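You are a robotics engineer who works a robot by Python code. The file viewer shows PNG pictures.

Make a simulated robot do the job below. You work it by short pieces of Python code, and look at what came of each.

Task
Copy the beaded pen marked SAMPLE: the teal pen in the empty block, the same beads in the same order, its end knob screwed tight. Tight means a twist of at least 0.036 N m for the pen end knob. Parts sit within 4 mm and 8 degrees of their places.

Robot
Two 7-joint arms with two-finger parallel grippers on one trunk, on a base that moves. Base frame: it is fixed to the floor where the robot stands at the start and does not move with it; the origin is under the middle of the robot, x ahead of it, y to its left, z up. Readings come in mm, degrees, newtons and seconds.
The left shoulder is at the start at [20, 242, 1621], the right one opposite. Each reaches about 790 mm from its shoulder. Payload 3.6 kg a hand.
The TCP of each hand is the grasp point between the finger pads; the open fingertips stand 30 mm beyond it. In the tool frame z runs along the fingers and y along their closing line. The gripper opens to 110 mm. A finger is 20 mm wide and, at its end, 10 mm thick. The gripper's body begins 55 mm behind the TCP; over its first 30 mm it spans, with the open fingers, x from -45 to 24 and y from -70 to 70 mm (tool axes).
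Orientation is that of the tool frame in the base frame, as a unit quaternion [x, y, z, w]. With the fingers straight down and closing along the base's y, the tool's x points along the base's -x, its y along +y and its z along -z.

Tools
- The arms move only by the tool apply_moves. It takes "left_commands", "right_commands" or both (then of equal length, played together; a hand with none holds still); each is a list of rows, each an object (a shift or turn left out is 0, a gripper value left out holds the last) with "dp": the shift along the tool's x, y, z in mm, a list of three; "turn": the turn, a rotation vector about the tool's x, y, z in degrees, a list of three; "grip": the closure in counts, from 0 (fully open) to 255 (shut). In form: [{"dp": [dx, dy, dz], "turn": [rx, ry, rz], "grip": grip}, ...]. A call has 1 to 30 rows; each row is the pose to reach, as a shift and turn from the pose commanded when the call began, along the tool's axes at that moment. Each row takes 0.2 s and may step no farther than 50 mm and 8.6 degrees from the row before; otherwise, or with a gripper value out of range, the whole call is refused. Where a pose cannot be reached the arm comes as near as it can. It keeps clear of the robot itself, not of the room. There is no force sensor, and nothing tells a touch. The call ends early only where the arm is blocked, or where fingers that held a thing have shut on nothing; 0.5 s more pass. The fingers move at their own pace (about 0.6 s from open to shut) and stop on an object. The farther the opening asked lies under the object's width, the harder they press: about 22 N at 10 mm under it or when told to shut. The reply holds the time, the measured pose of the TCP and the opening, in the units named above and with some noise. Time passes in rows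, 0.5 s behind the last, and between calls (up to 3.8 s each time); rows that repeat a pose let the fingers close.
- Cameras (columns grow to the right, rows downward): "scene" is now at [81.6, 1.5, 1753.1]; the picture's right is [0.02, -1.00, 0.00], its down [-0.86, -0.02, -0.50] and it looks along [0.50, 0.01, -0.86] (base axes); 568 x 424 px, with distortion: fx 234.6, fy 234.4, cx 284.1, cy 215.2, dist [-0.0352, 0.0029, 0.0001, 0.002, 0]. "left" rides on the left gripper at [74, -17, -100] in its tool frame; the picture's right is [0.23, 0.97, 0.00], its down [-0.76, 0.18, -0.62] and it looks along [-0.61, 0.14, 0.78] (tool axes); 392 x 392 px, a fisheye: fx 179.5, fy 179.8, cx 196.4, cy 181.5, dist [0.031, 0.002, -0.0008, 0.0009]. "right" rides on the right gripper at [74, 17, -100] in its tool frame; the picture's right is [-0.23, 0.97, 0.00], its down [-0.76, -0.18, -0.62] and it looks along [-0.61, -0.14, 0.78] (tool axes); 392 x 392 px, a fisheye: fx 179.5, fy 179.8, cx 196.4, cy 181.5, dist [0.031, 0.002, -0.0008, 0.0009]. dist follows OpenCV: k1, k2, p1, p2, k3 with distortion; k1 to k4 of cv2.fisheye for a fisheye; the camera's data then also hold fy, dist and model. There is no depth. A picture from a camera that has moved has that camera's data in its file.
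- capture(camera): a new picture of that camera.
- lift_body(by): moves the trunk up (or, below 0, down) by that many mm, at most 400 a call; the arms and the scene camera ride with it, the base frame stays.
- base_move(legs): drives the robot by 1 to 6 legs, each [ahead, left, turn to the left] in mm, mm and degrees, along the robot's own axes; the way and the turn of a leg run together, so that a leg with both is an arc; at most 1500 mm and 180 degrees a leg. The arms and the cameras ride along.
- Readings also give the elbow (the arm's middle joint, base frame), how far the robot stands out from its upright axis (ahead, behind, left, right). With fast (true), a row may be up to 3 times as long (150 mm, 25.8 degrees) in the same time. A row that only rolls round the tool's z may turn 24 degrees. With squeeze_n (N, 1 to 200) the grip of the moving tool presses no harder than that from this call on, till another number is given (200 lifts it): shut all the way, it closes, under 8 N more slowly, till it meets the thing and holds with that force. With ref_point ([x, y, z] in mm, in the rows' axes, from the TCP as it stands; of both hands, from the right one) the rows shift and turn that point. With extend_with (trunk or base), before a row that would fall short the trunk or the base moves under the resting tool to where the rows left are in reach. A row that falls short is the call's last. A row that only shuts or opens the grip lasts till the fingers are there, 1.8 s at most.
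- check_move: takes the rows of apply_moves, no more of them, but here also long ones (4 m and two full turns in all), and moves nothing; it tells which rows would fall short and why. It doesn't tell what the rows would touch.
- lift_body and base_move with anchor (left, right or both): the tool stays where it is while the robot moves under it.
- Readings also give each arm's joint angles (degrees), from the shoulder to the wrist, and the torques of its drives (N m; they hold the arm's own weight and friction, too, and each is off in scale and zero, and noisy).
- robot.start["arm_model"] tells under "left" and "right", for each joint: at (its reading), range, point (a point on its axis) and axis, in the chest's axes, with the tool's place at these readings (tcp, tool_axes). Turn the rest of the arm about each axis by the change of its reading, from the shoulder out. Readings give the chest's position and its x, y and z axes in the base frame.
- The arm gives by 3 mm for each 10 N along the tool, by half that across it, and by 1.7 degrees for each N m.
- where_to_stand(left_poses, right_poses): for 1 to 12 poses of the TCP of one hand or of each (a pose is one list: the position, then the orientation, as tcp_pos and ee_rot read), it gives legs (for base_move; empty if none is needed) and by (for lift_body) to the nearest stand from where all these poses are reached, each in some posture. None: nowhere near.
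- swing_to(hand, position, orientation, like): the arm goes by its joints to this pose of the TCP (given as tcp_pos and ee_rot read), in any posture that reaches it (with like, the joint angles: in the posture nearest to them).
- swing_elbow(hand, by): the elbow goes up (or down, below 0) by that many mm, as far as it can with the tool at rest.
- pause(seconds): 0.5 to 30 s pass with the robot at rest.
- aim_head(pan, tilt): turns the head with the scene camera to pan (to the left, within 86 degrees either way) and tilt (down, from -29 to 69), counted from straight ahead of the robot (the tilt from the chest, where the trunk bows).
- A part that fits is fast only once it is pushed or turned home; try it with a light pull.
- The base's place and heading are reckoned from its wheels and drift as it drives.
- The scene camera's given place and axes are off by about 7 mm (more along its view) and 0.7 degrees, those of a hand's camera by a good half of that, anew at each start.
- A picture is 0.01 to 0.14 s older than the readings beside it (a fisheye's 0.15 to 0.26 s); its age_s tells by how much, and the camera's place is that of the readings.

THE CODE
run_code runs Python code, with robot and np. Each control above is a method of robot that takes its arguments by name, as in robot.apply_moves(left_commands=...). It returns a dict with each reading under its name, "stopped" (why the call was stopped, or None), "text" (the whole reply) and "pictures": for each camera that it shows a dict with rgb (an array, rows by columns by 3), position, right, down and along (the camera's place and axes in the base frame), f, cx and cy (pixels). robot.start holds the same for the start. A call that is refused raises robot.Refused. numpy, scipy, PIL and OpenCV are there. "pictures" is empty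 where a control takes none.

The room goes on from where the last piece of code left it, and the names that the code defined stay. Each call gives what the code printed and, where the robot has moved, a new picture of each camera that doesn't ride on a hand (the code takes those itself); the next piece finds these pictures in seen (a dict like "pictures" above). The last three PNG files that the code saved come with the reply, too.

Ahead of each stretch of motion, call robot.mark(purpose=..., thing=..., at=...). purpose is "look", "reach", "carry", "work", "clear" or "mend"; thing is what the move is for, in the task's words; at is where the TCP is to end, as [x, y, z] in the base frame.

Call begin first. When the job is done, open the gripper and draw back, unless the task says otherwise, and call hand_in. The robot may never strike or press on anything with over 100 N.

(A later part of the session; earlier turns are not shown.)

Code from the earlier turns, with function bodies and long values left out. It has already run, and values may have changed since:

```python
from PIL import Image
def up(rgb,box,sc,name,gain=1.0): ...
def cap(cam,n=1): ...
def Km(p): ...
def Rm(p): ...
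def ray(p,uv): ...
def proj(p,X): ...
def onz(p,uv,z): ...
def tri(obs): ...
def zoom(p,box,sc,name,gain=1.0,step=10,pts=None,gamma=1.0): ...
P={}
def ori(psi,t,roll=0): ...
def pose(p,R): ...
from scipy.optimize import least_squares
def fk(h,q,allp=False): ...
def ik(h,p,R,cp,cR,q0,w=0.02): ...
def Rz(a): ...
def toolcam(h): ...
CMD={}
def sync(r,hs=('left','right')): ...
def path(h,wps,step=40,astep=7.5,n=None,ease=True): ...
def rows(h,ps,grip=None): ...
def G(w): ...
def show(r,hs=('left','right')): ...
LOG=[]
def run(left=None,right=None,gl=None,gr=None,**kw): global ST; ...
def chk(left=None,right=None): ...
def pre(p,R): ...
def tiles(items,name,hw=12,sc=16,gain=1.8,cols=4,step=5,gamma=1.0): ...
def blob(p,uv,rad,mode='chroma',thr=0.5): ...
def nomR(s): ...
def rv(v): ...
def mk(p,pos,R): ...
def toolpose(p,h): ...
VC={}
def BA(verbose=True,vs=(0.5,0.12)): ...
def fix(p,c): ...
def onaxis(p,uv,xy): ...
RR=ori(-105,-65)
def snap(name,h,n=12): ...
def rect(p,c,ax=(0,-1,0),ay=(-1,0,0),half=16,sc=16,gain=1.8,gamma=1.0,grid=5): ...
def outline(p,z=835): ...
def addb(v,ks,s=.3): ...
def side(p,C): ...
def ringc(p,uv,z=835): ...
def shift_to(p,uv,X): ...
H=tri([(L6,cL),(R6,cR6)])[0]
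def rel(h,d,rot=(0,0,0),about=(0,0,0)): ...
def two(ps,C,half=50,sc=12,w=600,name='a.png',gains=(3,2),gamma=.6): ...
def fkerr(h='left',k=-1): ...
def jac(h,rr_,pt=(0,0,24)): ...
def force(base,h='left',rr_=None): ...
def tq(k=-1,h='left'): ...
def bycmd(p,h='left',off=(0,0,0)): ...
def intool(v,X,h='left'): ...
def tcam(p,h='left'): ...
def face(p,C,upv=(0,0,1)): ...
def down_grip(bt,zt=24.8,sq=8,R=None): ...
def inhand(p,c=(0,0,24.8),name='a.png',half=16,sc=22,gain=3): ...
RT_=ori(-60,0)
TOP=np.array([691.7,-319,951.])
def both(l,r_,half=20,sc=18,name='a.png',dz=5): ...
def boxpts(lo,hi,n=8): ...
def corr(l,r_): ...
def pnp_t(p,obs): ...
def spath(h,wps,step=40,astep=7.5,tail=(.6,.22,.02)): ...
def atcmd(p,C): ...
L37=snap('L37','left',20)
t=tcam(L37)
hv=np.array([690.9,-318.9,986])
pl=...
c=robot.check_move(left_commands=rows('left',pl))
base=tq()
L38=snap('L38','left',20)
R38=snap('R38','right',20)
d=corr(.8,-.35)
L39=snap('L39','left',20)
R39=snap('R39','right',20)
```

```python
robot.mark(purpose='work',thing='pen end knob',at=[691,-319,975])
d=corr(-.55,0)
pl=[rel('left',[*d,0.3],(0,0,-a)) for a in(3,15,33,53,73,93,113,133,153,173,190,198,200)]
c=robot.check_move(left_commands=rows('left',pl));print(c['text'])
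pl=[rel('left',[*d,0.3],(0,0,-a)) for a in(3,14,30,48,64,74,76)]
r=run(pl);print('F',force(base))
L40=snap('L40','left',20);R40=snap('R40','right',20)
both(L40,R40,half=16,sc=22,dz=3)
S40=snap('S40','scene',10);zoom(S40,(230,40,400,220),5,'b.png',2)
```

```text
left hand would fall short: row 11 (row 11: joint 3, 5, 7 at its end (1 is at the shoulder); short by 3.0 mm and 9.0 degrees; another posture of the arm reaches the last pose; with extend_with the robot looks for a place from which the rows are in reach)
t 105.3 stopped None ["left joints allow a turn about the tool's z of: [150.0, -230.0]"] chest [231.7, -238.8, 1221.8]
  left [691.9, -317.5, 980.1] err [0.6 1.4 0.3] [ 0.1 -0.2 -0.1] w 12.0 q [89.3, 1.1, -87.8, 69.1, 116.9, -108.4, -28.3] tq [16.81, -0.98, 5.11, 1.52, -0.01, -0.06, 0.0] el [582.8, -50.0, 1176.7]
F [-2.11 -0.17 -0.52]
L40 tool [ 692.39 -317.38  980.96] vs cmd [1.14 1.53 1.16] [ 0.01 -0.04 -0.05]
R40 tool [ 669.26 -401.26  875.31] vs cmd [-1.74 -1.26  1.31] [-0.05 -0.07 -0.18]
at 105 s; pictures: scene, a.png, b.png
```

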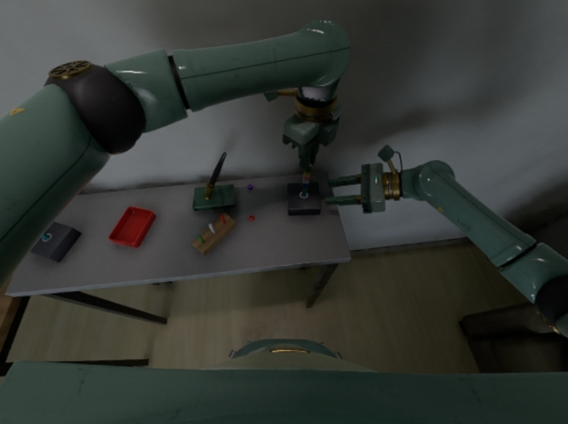

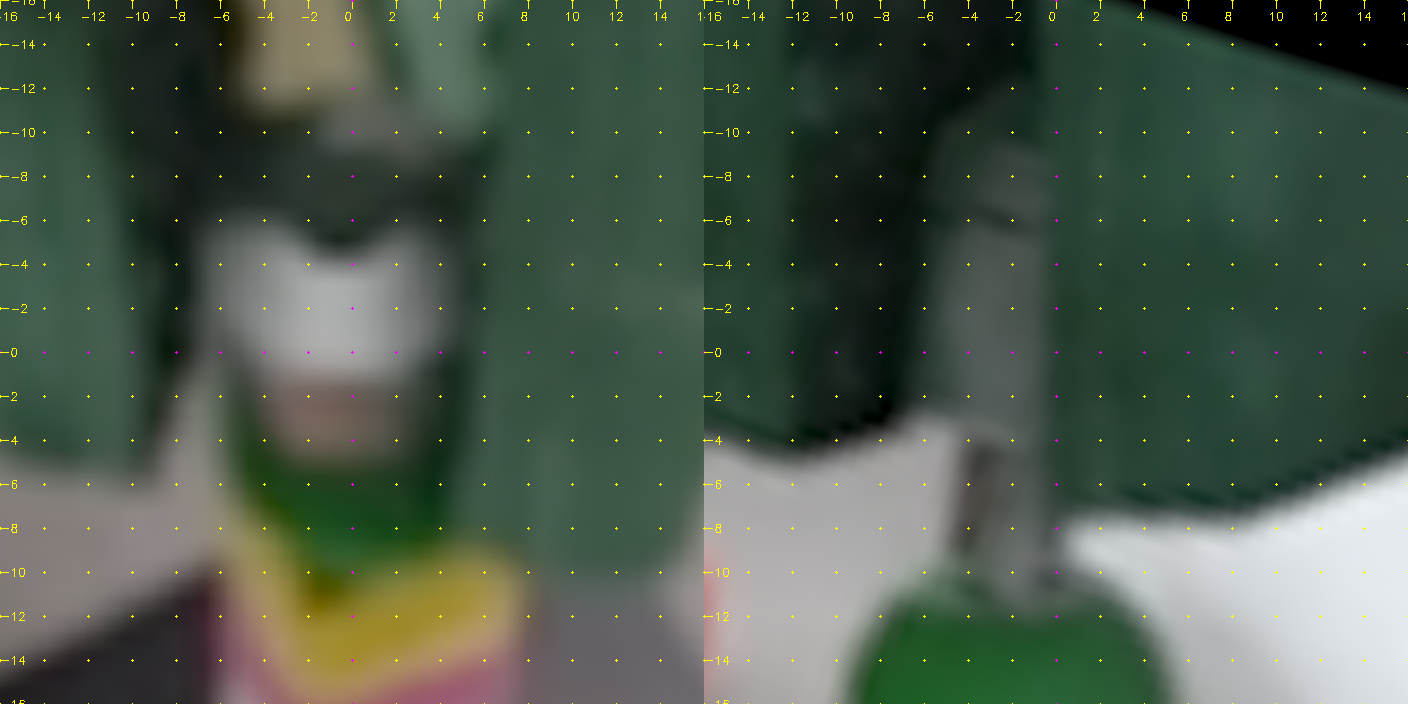

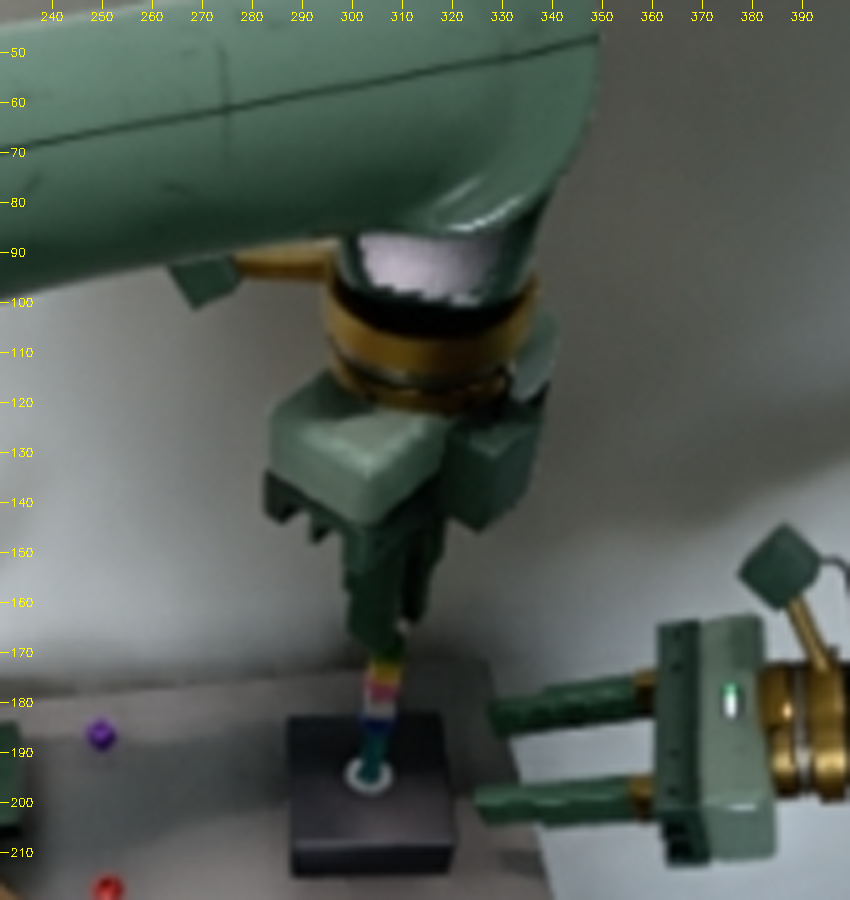

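```python
def greg(rr_,h='left'):
    J,A,Rs=jac(h,rr_);M=np.zeros((7,21))
    for i in range(7):
        for k in range(i,7): M[i,3*k:3*k+3]=np.cross([0,0,1.],A[i])@Rs[k]
    return M
NL=[l[0] for l in LOG if not (24.8<l[0]['t']<28.5 or l[0]['t']>103)]+[robot.start]
MM=np.array([greg(x) for x in NL]);TT=np.array([x['left_joint torques'] for x in NL]);sg=np.array([.3,.4,.15,.2,.05,.05,.03])
def gf(x): return np.r_[(((MM@x[:21])*(1+x[21:28])+x[28:35]-TT)/sg).ravel(),x[:21]/20,x[21:28]/.05,x[28:]/.5]
GX=least_squares(gf,np.zeros(35)).x;res=(gf(GX)[:TT.size].reshape(-1,7)*sg);sg2=res.std(0);print(len(NL),sg2,GX[28:])
def FF(k=-1):
    rr_=LOG[k][0];dt=np.array(rr_['left_joint torques'])-((greg(rr_)@GX[:21])*(1+GX[21:28])+GX[28:]);J=jac('left',rr_)[0]
    return np.linalg.lstsq(J/sg2[:,None],dt/sg2,rcond=None)[0],round(float(dt[6]),3)
for k in(-3,-2,-1): print(FF(k))
Image.fromarray(np.hstack([rect(mk(p,R38['position'],Rm(R38)),TOP+[0,0,-2],*face(R38,TOP),half=20,sc=13,gain=2.6,gamma=.7,grid=2) for p in(R38,R39,R40)])).save('a.png')
two([mk(p,R38['position'],Rm(R38)) for p in(R38,R39,R40)],H+[0,0,60],half=75,sc=7,w=400,name='b.png',gains=(2,2,2))
zoom(L40,(140,70,260,190),8,'l.png',2.2,gamma=.7)
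```

```text
42 [0.28 0.33 0.11 0.17 0.05 0.05 0.03] [ 0.12  0.45 -0.7   0.93  0.33  0.05  0.04]
(array([ 0.18, -0.38, -0.14]), -0.017)
(array([ 0.21, -0.64, -5.05]), 0.013)
(array([-0.37, -0.01, -1.15]), -0.037)
at 105 s; pictures: a.png, b.png, l.png
```

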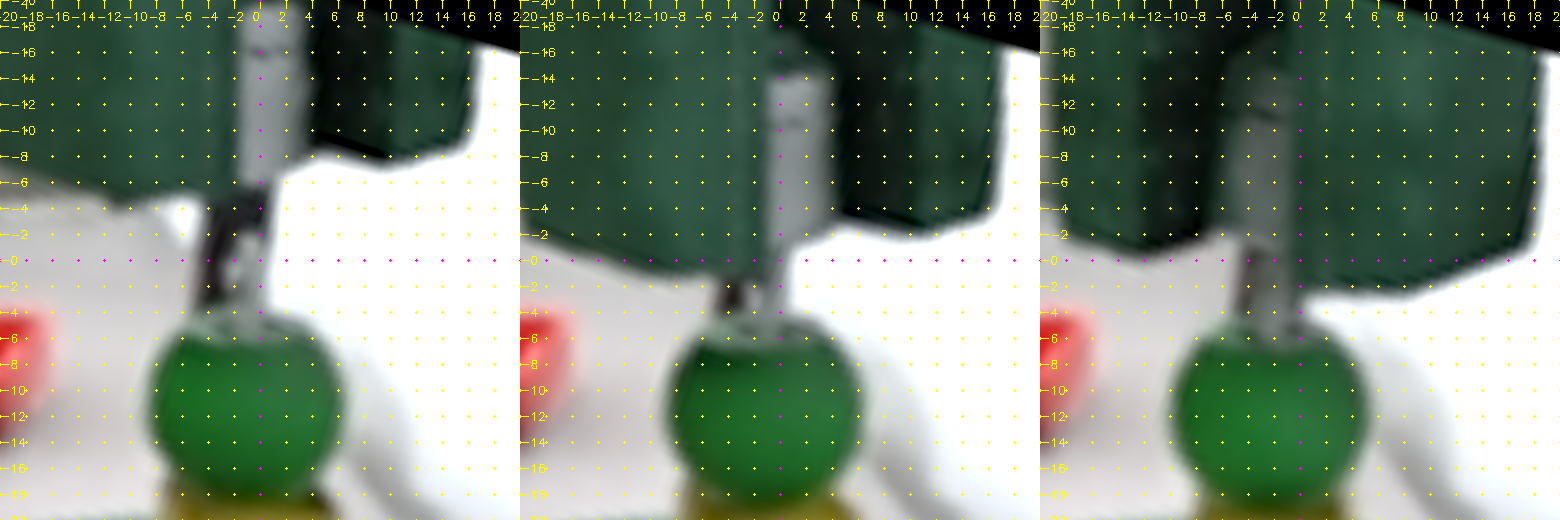

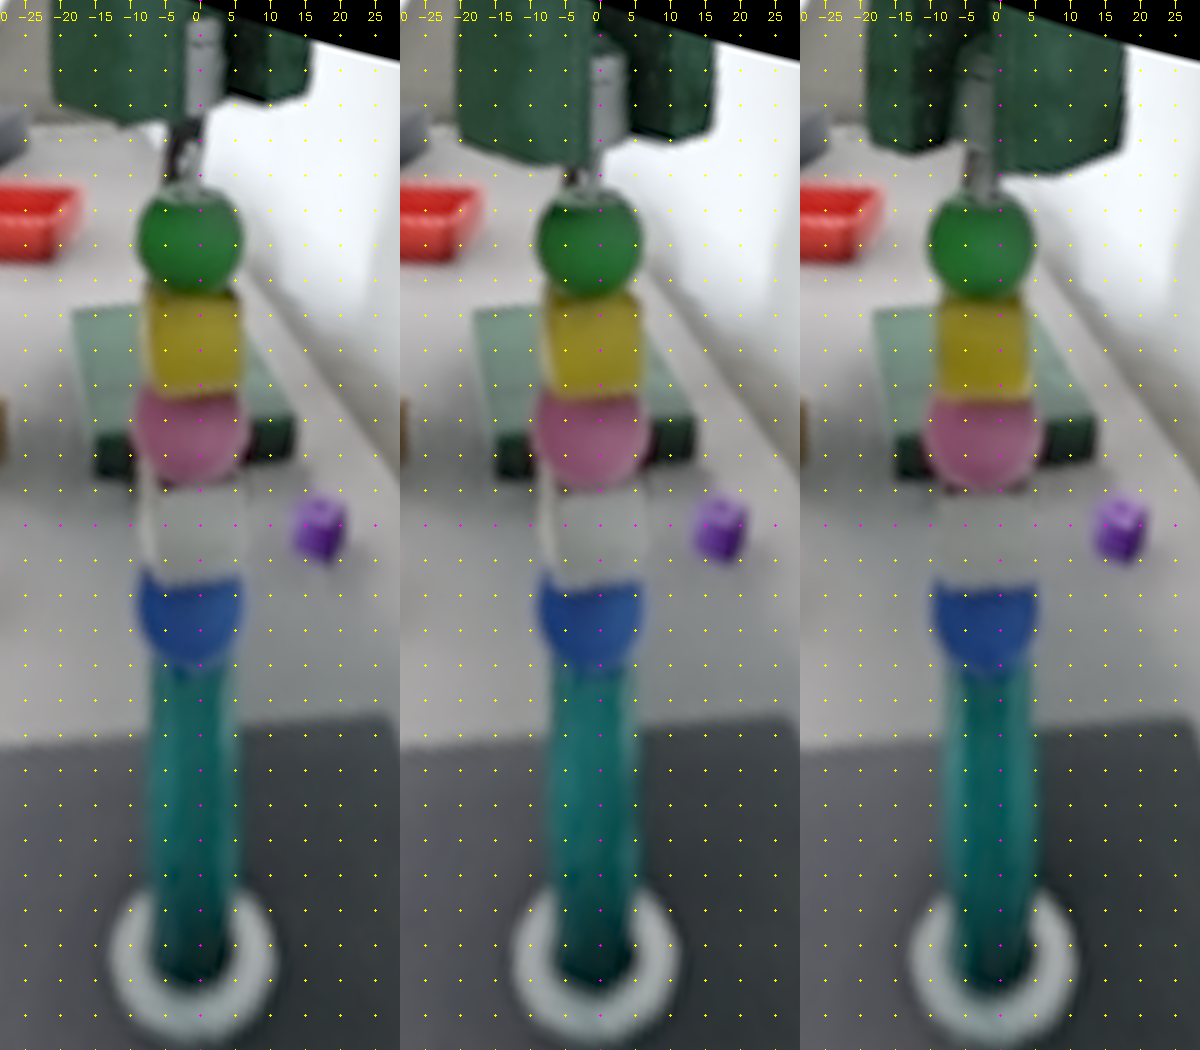

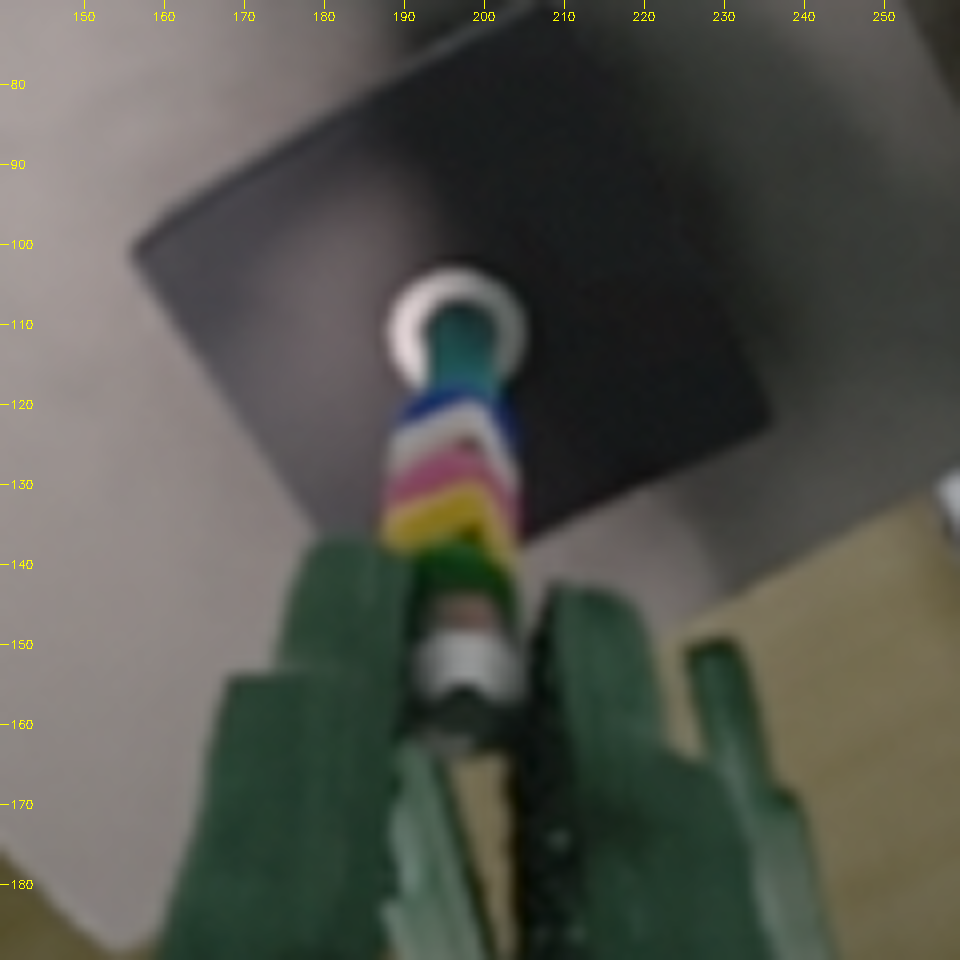

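```python
q=mk(R40,VC['R13']['position'],Rm(VC['R13']));VC['R40c']=q
Image.fromarray(rect(q,P['hole'],half=16,sc=12,gain=2,grid=2)).save('b.png')
bp=intool('R40c',P['hole']+[-.2,0,24],'right');print(bp,RR@bp+CMD['right'][0])
pr_=CMD['right'][0]+RR@bp
RH=ori(-107,-65)
tgt=pr_-RH@np.array([0,0,20.]);print(tgt)
pr=spath('right',[(tgt,RH)],step=18)
print(robot.check_move(right_commands=rows('right',pr))['text'])
zoom(R40,(175,85,215,140),16,'r.png',2.5,step=5)
```

```text
[21.57 -0.28 84.62] [ 692.94 -317.04  857.78]
[ 687.64 -334.38  866.24]
every row is in reach
at 105 s; pictures: scene, b.png, r.png
```

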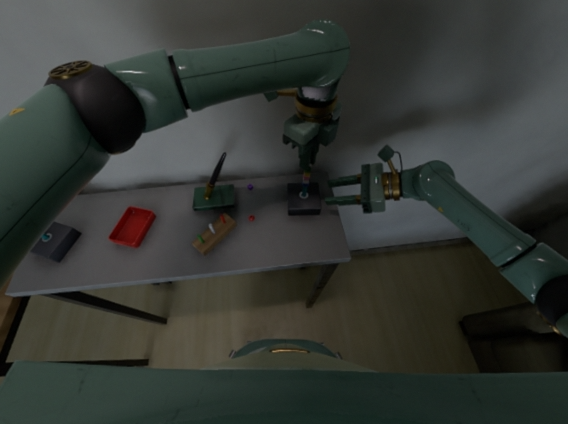

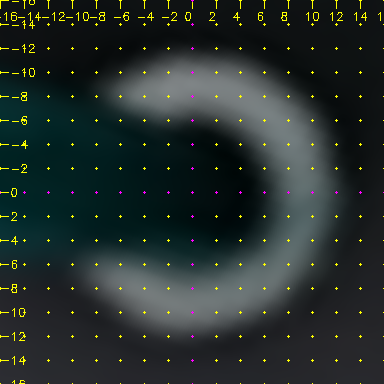

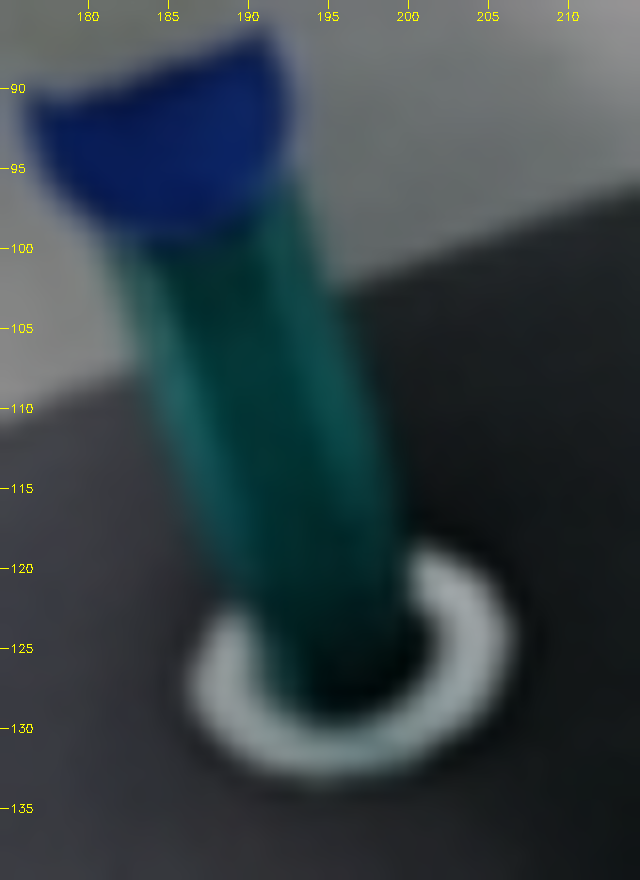

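```python
robot.mark(purpose='reach',thing='teal pen',at=[float(v) for v in tgt])
r=run(right=pr,gr=G(24));print(FF())
R41=snap('R41','right',20)
t=tcam(R41,'right');upt=RH.T@[0,0,1.];c=np.array([0,0,20.])
def rview(p,name='a.png',hts=(0,92),gain=2.5):
    t=tcam(p,'right')
    Image.fromarray(np.hstack([rect(t,np.array([0,0,20.])+upt*h,(0,1,0),-upt,half=28 if h<50 else 16,sc=12 if h<50 else 21,gain=gain,gamma=.7,grid=2 if h>50 else 4) for h in hts])).save(name)
rview(R41);zoom(R41,(100,0,280,200),5,'r.png',2.2,gamma=.8)
```

```text
t 106.9 stopped None ["right joints allow a turn about the tool's z of: [80.0, -300.0]"] chest [231.6, -238.9, 1221.8]
  right [688.5, -333.6, 865.8] err [ 0.9  0.8 -0.4] [ 0.1 -0.  -0.3] w 24.3 q [37.7, 28.8, -47.6, 82.7, 113.2, -53.8, 125.5] tq [10.84, 2.6, 5.13, 6.19, 0.37, 0.63, 0.18] el [377.7, -626.4, 987.3]
(array([-0.28,  0.1 , -1.32]), -0.007)
R41 tool [ 687.18 -334.77  867.22] vs cmd [-0.46 -0.39  0.99] [ 0.05  0.05 -0.07]
at 107 s; pictures: scene, a.png, r.png
```

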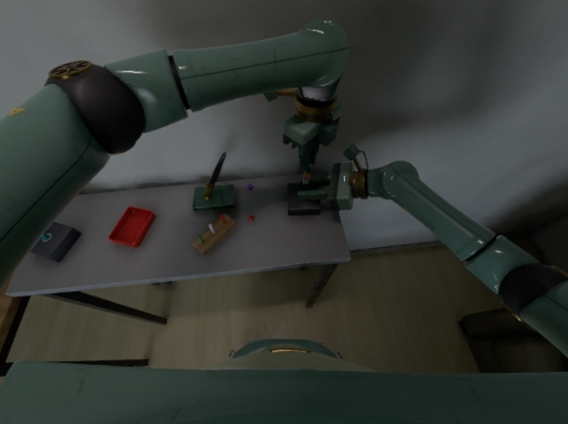

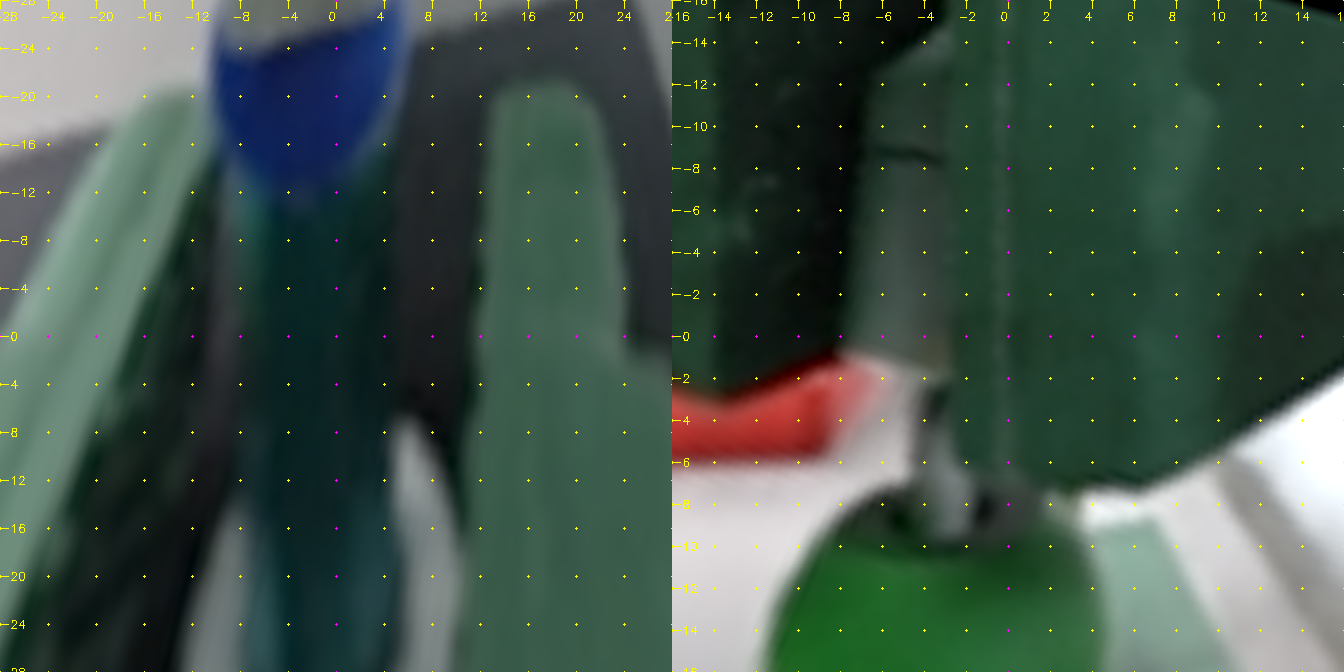

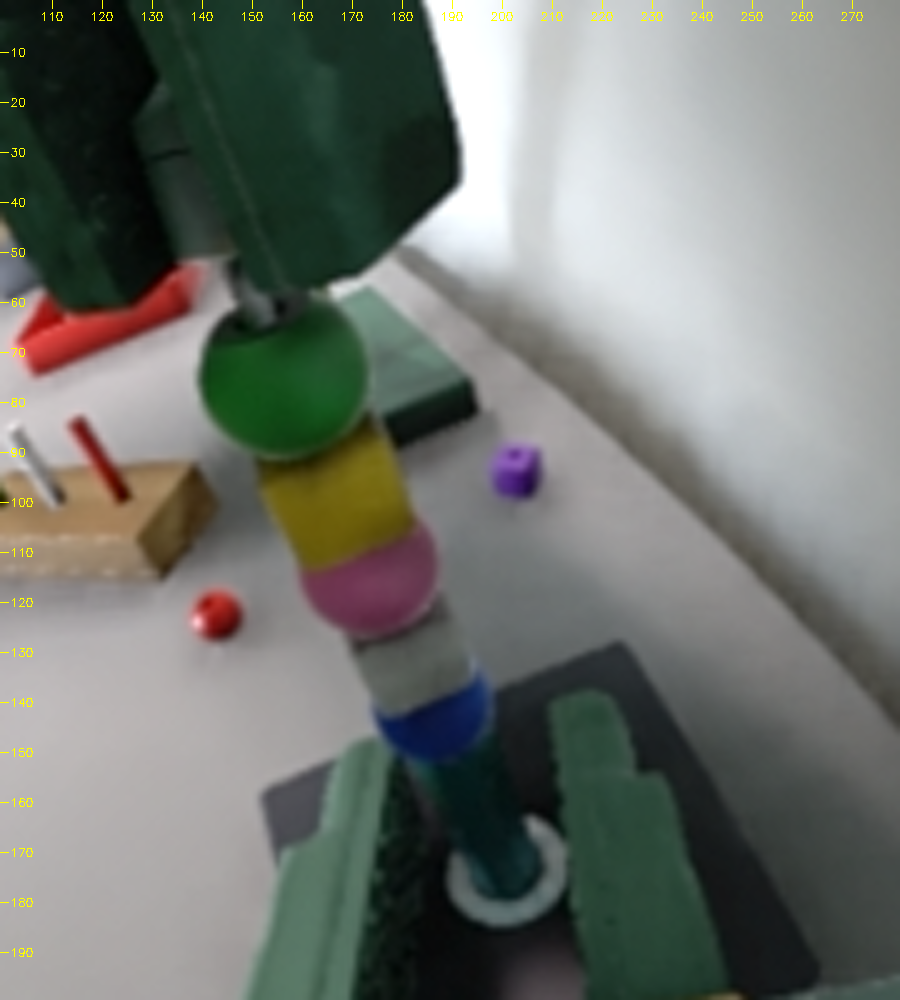

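```python
R41=snap('R41','right',60);L41=snap('L41','left',60)
t=tcam(R41,'right')
Image.fromarray(rect(t,np.array([0,-3,20.])+upt*95,(0,1,0),-upt,half=16,sc=28,gain=4,gamma=.6,grid=2)).save('a.png')
c=np.array([0,0,25.])
Image.fromarray(np.hstack([rect(tcam(p),c,*face(tcam(p),c,(0,0,-1)),half=14,sc=18,gain=g,gamma=.7,grid=2)[:,60:-60] for p,g in((L37,3),(L38,3),(L39,3),(L41,3))])).save('l.png')
```

```text
R41 tool [ 687.18 -334.77  867.22] vs cmd [-0.46 -0.39  0.99] [ 0.05  0.05 -0.07]
L41 tool [ 692.3  -317.68  981.06] vs cmd [1.05 1.23 1.26] [ 0.02 -0.03 -0.03]
at 107 s; pictures: a.png, l.png
```

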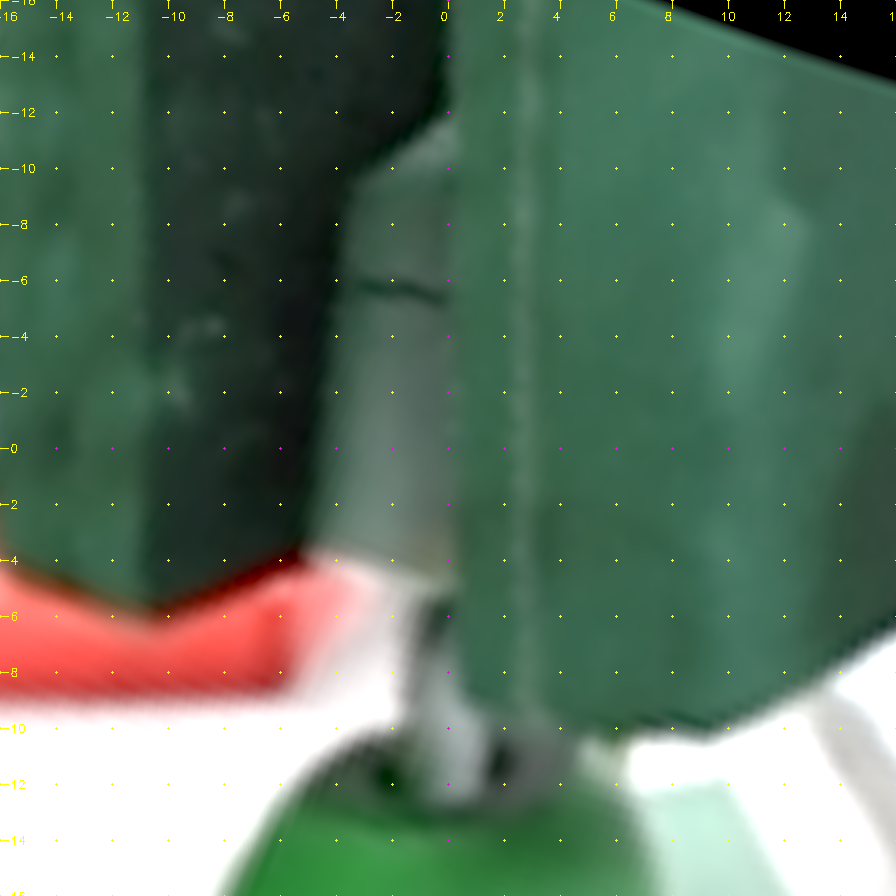

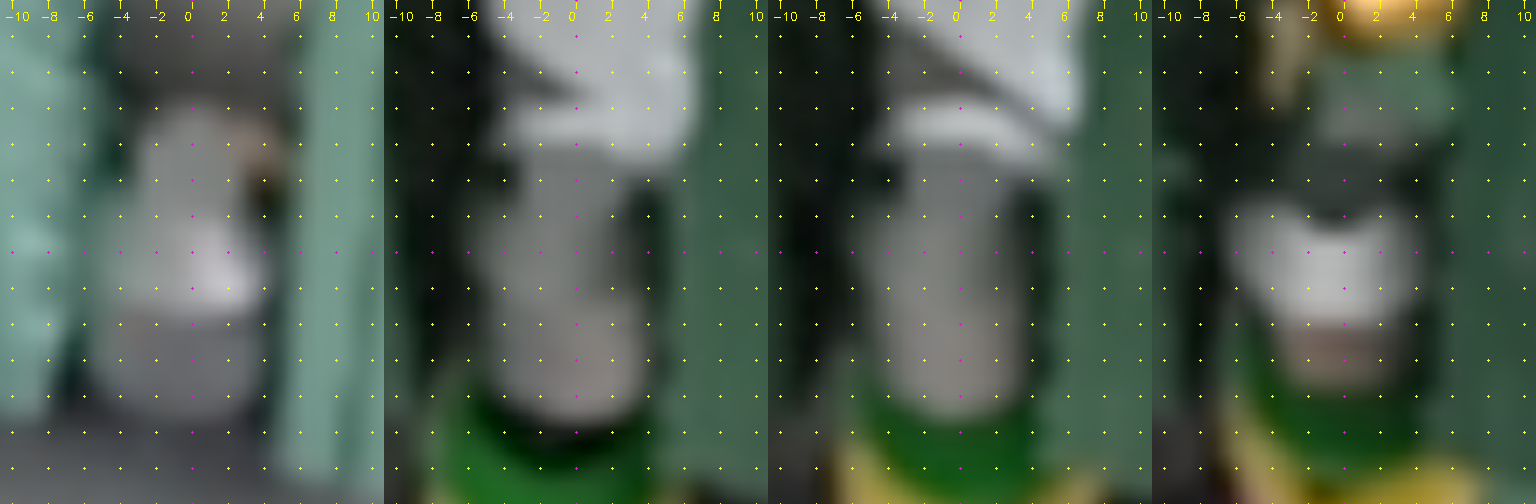

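```python
robot.mark(purpose='work',thing='teal pen',at=[float(v) for v in tgt])
pr=[rel('right',RH@[0,-.9,0])]*2
r=run(right=pr,gr=[None,255],squeeze_n=15);print(FF())
R42=snap('R42','right',20)
robot.mark(purpose='work',thing='pen end knob',at=[691,-319,981.5])
r=run([rel('left',[0,0,z]) for z in(1.2,1.7)]);print(FF())
R43=snap('R43','right',20);L43=snap('L43','left',20)
def kview(ps,name='a.png',half=16,sc=16,gain=3.5):
    Image.fromarray(np.hstack([rect(tcam(p,'right'),np.array([0,-2,20.])+upt*93,(0,1,0),-upt,half=half,sc=sc,gain=gain,gamma=.6,grid=2) for p in ps])).save(name)
def lview(ps,name='l.png'):
    c=np.array([0,0,25.])
    Image.fromarray(np.hstack([rect(tcam(p),c,*face(tcam(p),c,(0,0,-1)),half=14,sc=18,gain=3,gamma=.7,grid=2) for p in ps])).save(name)
kview([R41,R42,R43]);lview([L41,L43]);zoom(R43,(100,0,280,200),5,'r.png',2.2,gamma=.8)
```

```text
t 108.0 stopped None ["right joints allow a turn about the tool's z of: [80.0, -300.0]"] chest [231.5, -238.9, 1221.8]
  right [687.5, -334.2, 867.1] err [ 0.7 -0.1  0.9] [ 0.3 -0.2 -0.4] w 11.4 q [37.5, 28.9, -47.6, 83.0, 113.2, -53.7, 125.4] tq [9.99, 2.23, 5.37, 4.94, 0.23, 0.54, 0.13] el [379.0, -627.8, 984.0]
(array([-1.12,  0.37, -1.27]), -0.007)
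R42 tool [ 685.   -336.66  866.89] vs cmd [-1.78 -2.55  0.66] [ 0.11 -0.18 -0.15]
t 108.8 stopped None ["left joints allow a turn about the tool's z of: [150.0, -230.0]"] chest [231.6, -238.9, 1221.8]
  left [691.7, -317.1, 982.1] err [0.4 1.8 0.6] [ 0.1 -0.2 -0.1] w 12.0 q [89.4, 1.1, -87.8, 69.2, 117.1, -108.5, -28.2] tq [18.38, 0.11, 5.14, 1.77, -0.05, -0.08, 0.06] el [580.2, -51.7, 1177.7]
(array([-0.29,  0.51,  0.17]), 0.023)
R43 tool [ 685.37 -336.86  866.85] vs cmd [-1.4  -2.74  0.62] [ 0.16 -0.09 -0.18]
L43 tool [ 691.42 -318.52  982.01] vs cmd [0.17 0.39 0.51] [-0.02 -0.02 -0.08]
at 109 s; pictures: scene, a.png, l.png, r.png
```

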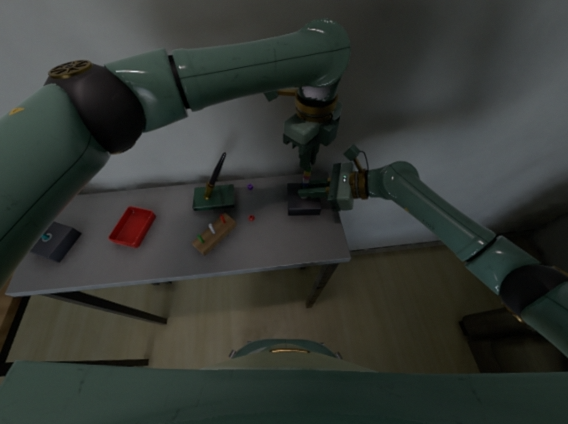

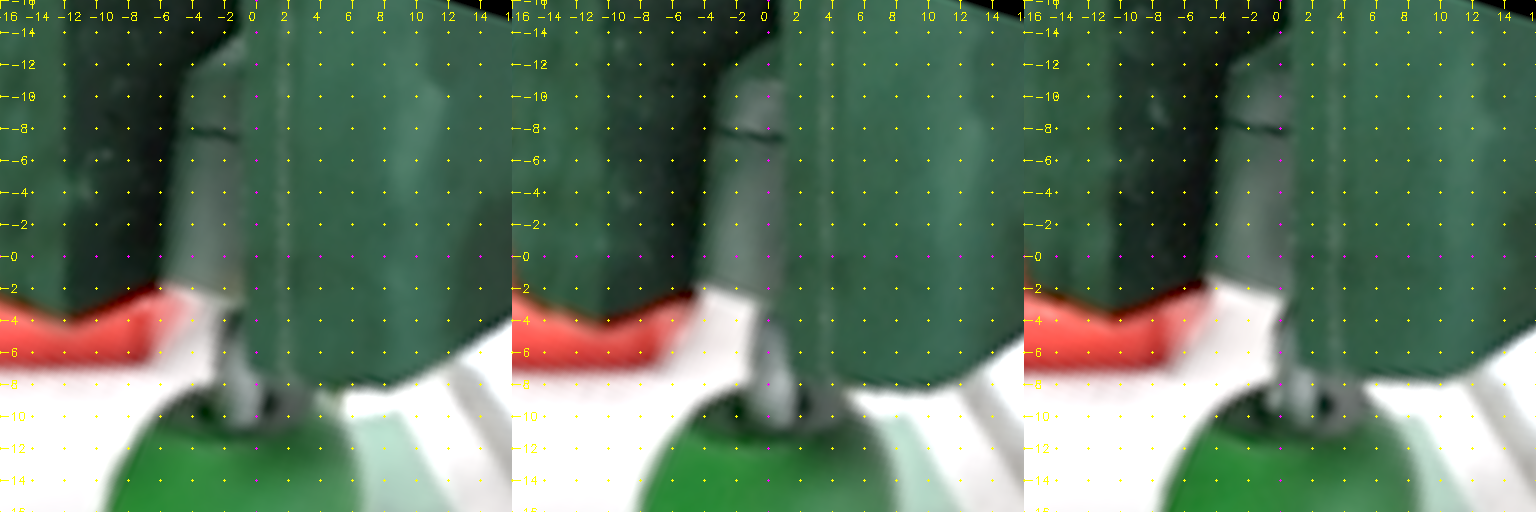

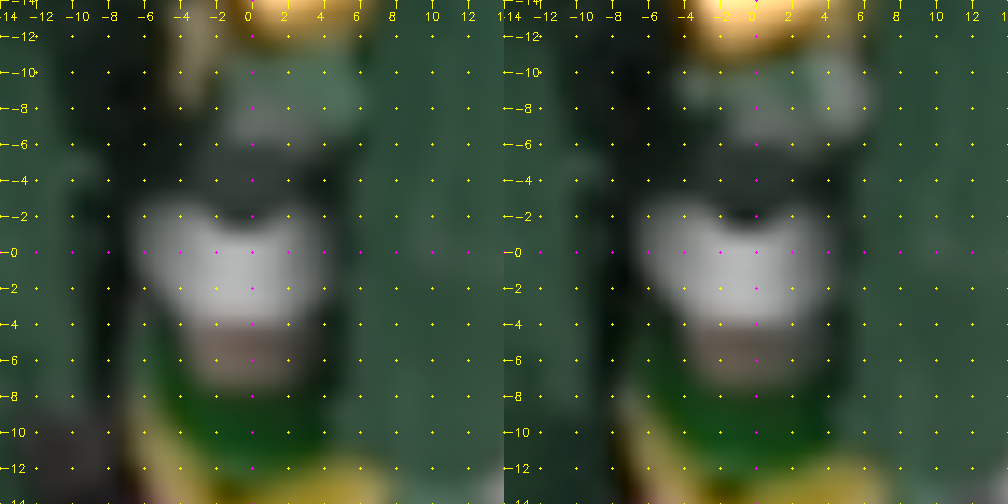

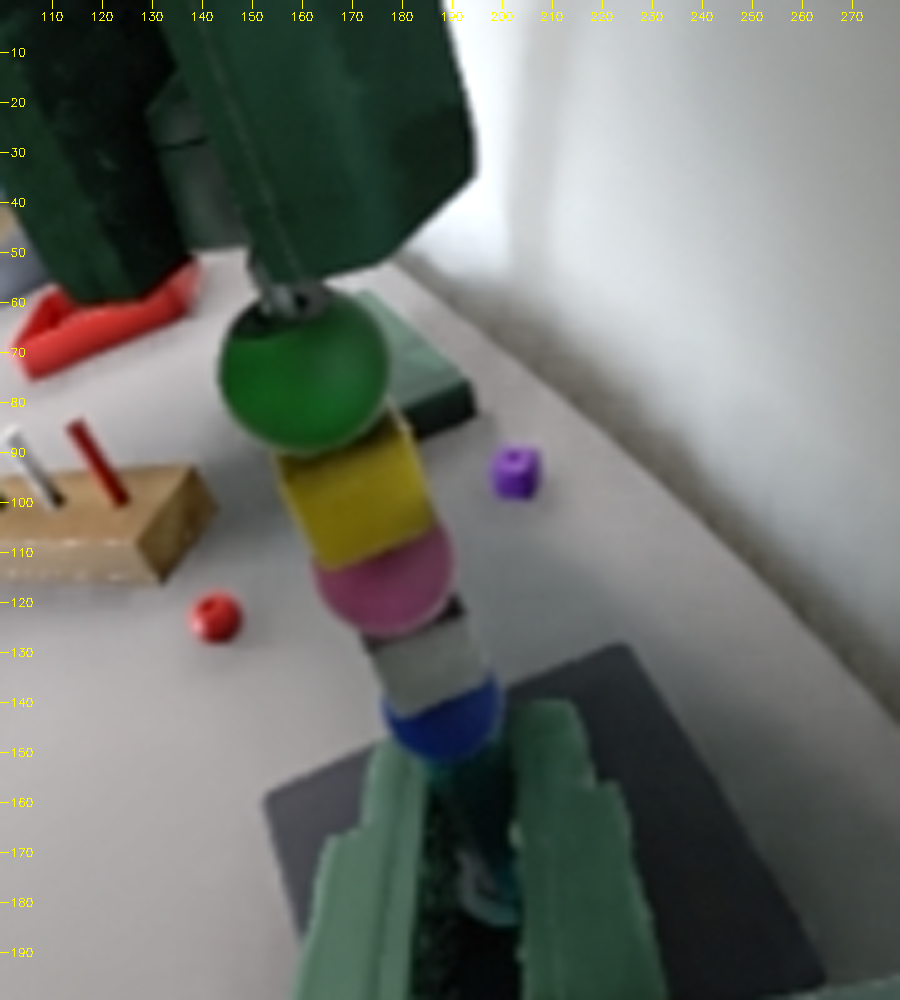

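```python
p0=CMD['left'][0]
pl=spath('left',[(p0+[0,0,10],CMD['left'][1]),([665,-287,992],ori(-120,0)),([628,-245,945],ori(-90,0)),([615,-235,865],RT_),([615,-235,840],RT_)],step=35,astep=8,tail=(.7,.45))+[(np.array([615,-235,z]),RT_) for z in(834,831,830.3)]
c=robot.check_move(left_commands=rows('left',pl));print(c['text'],len(pl))
if 'every row' in c['text']:
    robot.mark(purpose='mend',thing='pen end knob',at=[615,-235,830.3])
    r=run(pl);print(FF())
    L44=snap('L44','left',20);R44=snap('R44','right',30)
    lview([L37,L44]);kview([R43,R44],gain=2)
```

```text
every row is in reach 15
t 112.2 stopped None ["left joints allow a turn about the tool's z of: [220.0, -120.0]"] chest [231.4, -238.8, 1222.4]
  left [615.4, -233.6, 829.4] err [ 0.4  1.4 -0.9] [ 0.1 -0.1 -0. ] w 12.0 q [80.7, 15.9, -106.5, 91.8, 96.8, -83.4, 50.3] tq [15.17, -0.65, 5.06, 2.04, -0.09, 0.04, 0.0] el [568.2, 31.4, 1127.2]
(array([ 0.25, -0.61, -1.5 ]), -0.037)
L44 tool [ 615.49 -234.51  830.8 ] vs cmd [0.49 0.49 0.5 ] [ 0.02 -0.02 -0.07]
R44 tool [ 685.33 -336.87  866.84] vs cmd [-1.45 -2.75  0.61] [ 0.16 -0.11 -0.2 ]
at 112 s; pictures: scene, l.png, a.png
```

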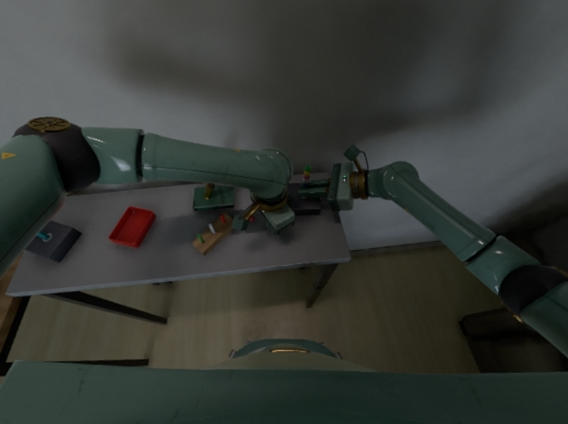

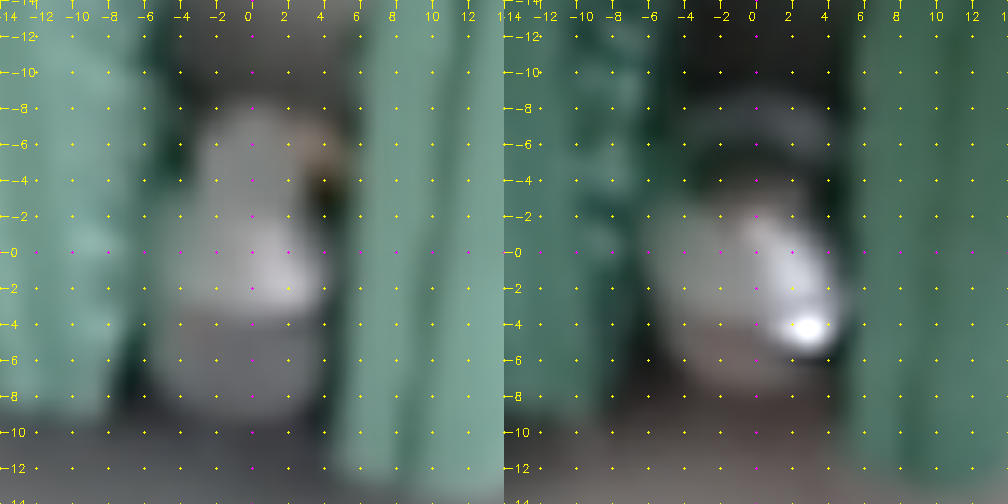

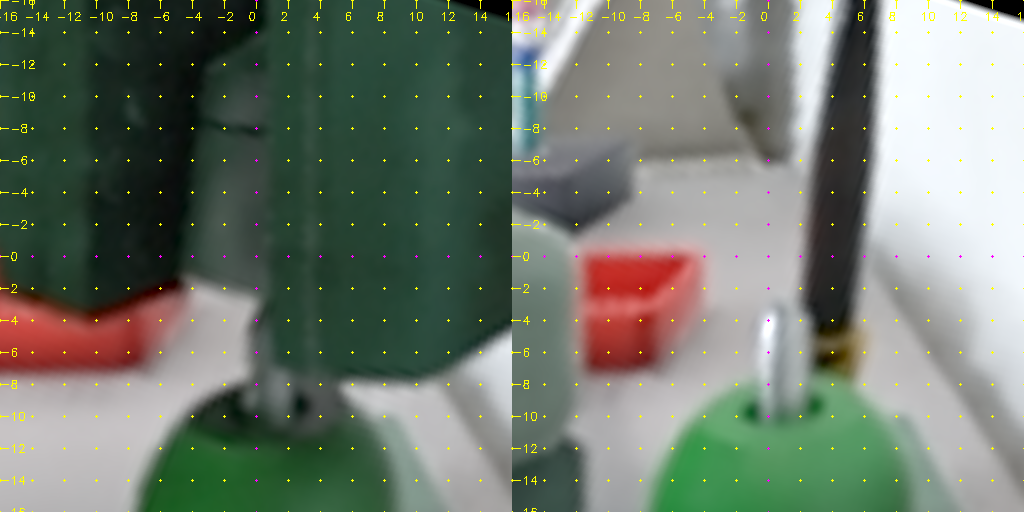

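```python
r=run([rel('left',[0,0,.3])],gl=G(20));print(FF())
L45=snap('L45','left',30)
lview([L37,L44,L45])
t=tcam(L45)
Image.fromarray(np.hstack([rect(t,[0,0,z],(0,-1,0),(1,0,0),half=14,sc=20,gain=3,grid=2,gamma=.8) for z in(32,19)])).save('a.png')
```

```text
t 112.7 stopped None ["left joints allow a turn about the tool's z of: [220.0, -120.0]"] chest [231.5, -238.9, 1222.3]
  left [615.8, -233.8, 829.9] err [ 0.8  1.2 -0.7] [ 0.1 -0.1 -0. ] w 19.2 q [80.7, 15.9, -106.5, 91.8, 97.0, -83.5, 50.3] tq [15.94, -0.03, 5.33, 2.31, 0.0, -0.1, 0.03] el [568.2, 31.4, 1127.2]
(array([-0.28,  0.53,  1.  ]), -0.007)
L45 tool [ 615.79 -235.5   831.14] vs cmd [ 0.79 -0.5   0.54] [ 0.02  0.05 -0.05]
at 113 s; pictures: scene, l.png, a.png
```

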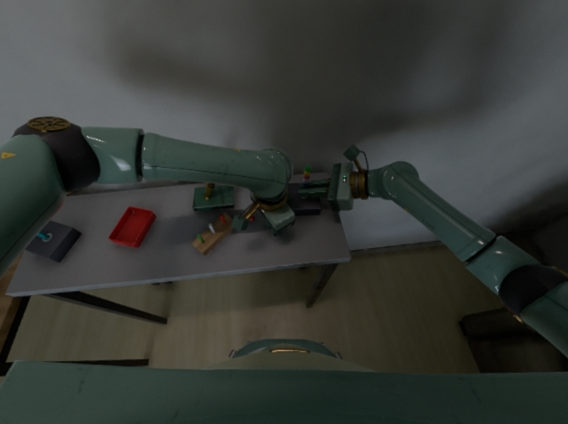

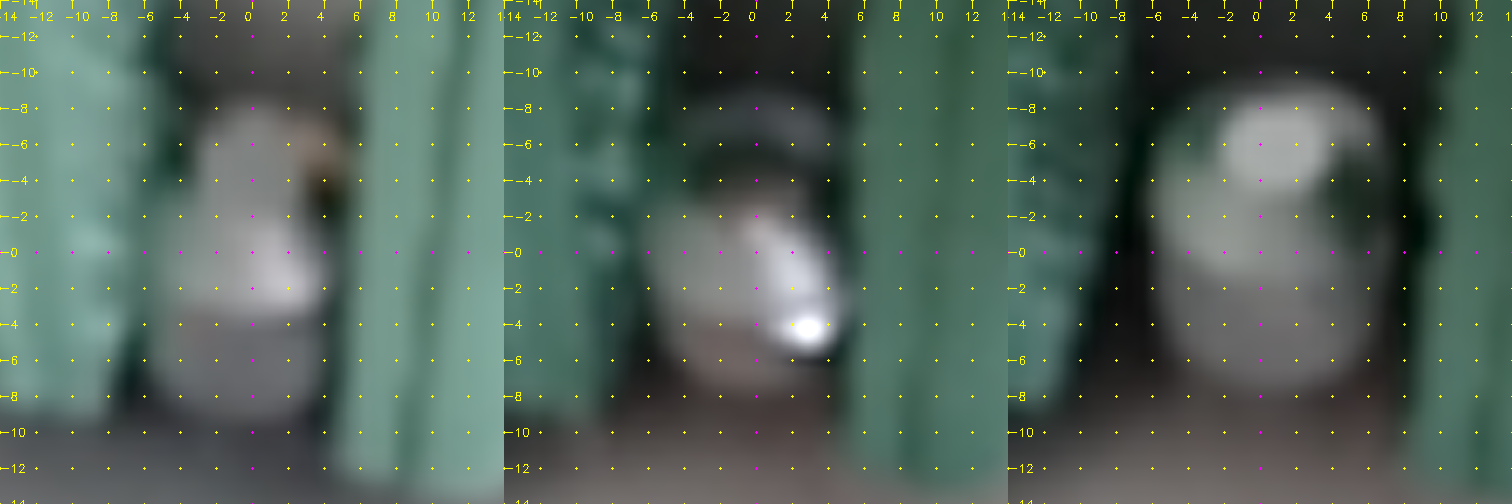

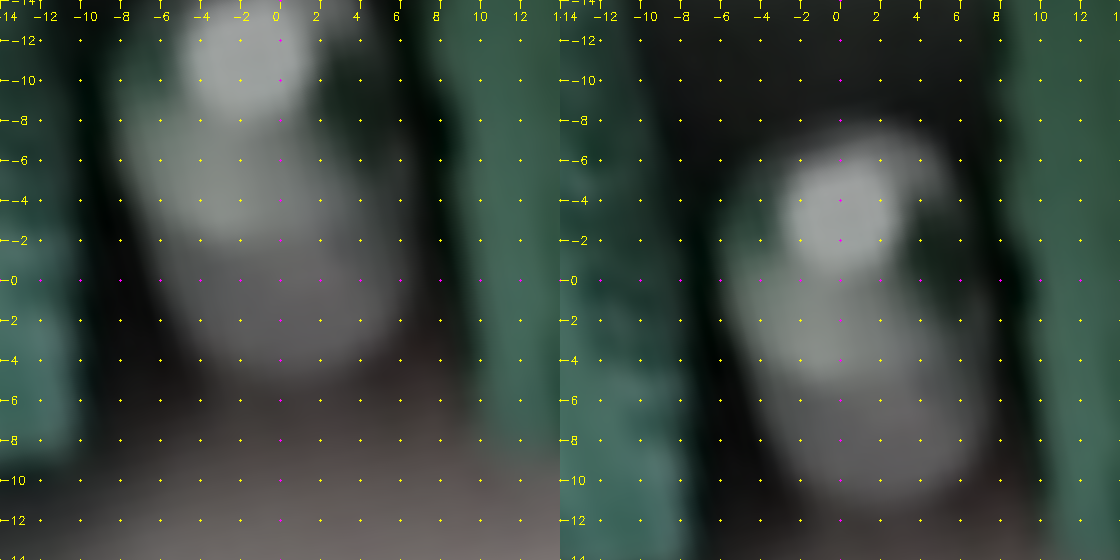

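```python
pl=[rel('left',RT_@[-1.4,-.5,0])]*2
r=run(pl,gl=[None,255],squeeze_n=16);print(FF())
L46=snap('L46','left',30)
lview([L37,L45,L46])
t=tcam(L46)
Image.fromarray(np.hstack([rect(t,[0,0,z],(0,-1,0),(1,0,0),half=14,sc=20,gain=3,grid=2,gamma=.8) for z in(32,19)])).save('a.png')
```

```text
t 114.0 stopped None ["left joints allow a turn about the tool's z of: [220.0, -120.0]"] chest [231.4, -238.8, 1222.3]
  left [615.4, -234.7, 830.2] err [ 0.1  1.8 -0.4] [ 0.   0.  -0.1] w 12.1 q [80.7, 15.7, -106.4, 91.6, 97.1, -83.5, 50.2] tq [15.62, -0.39, 5.27, 2.15, -0.02, -0.07, 0.02] el [569.0, 31.7, 1123.5]
(array([-0.12,  0.19,  0.23]), -0.017)
L46 tool [ 615.1  -236.39  831.13] vs cmd [-0.17  0.07  0.53] [ 0.13  0.16 -0.14]
at 114 s; pictures: scene, l.png, a.png
```

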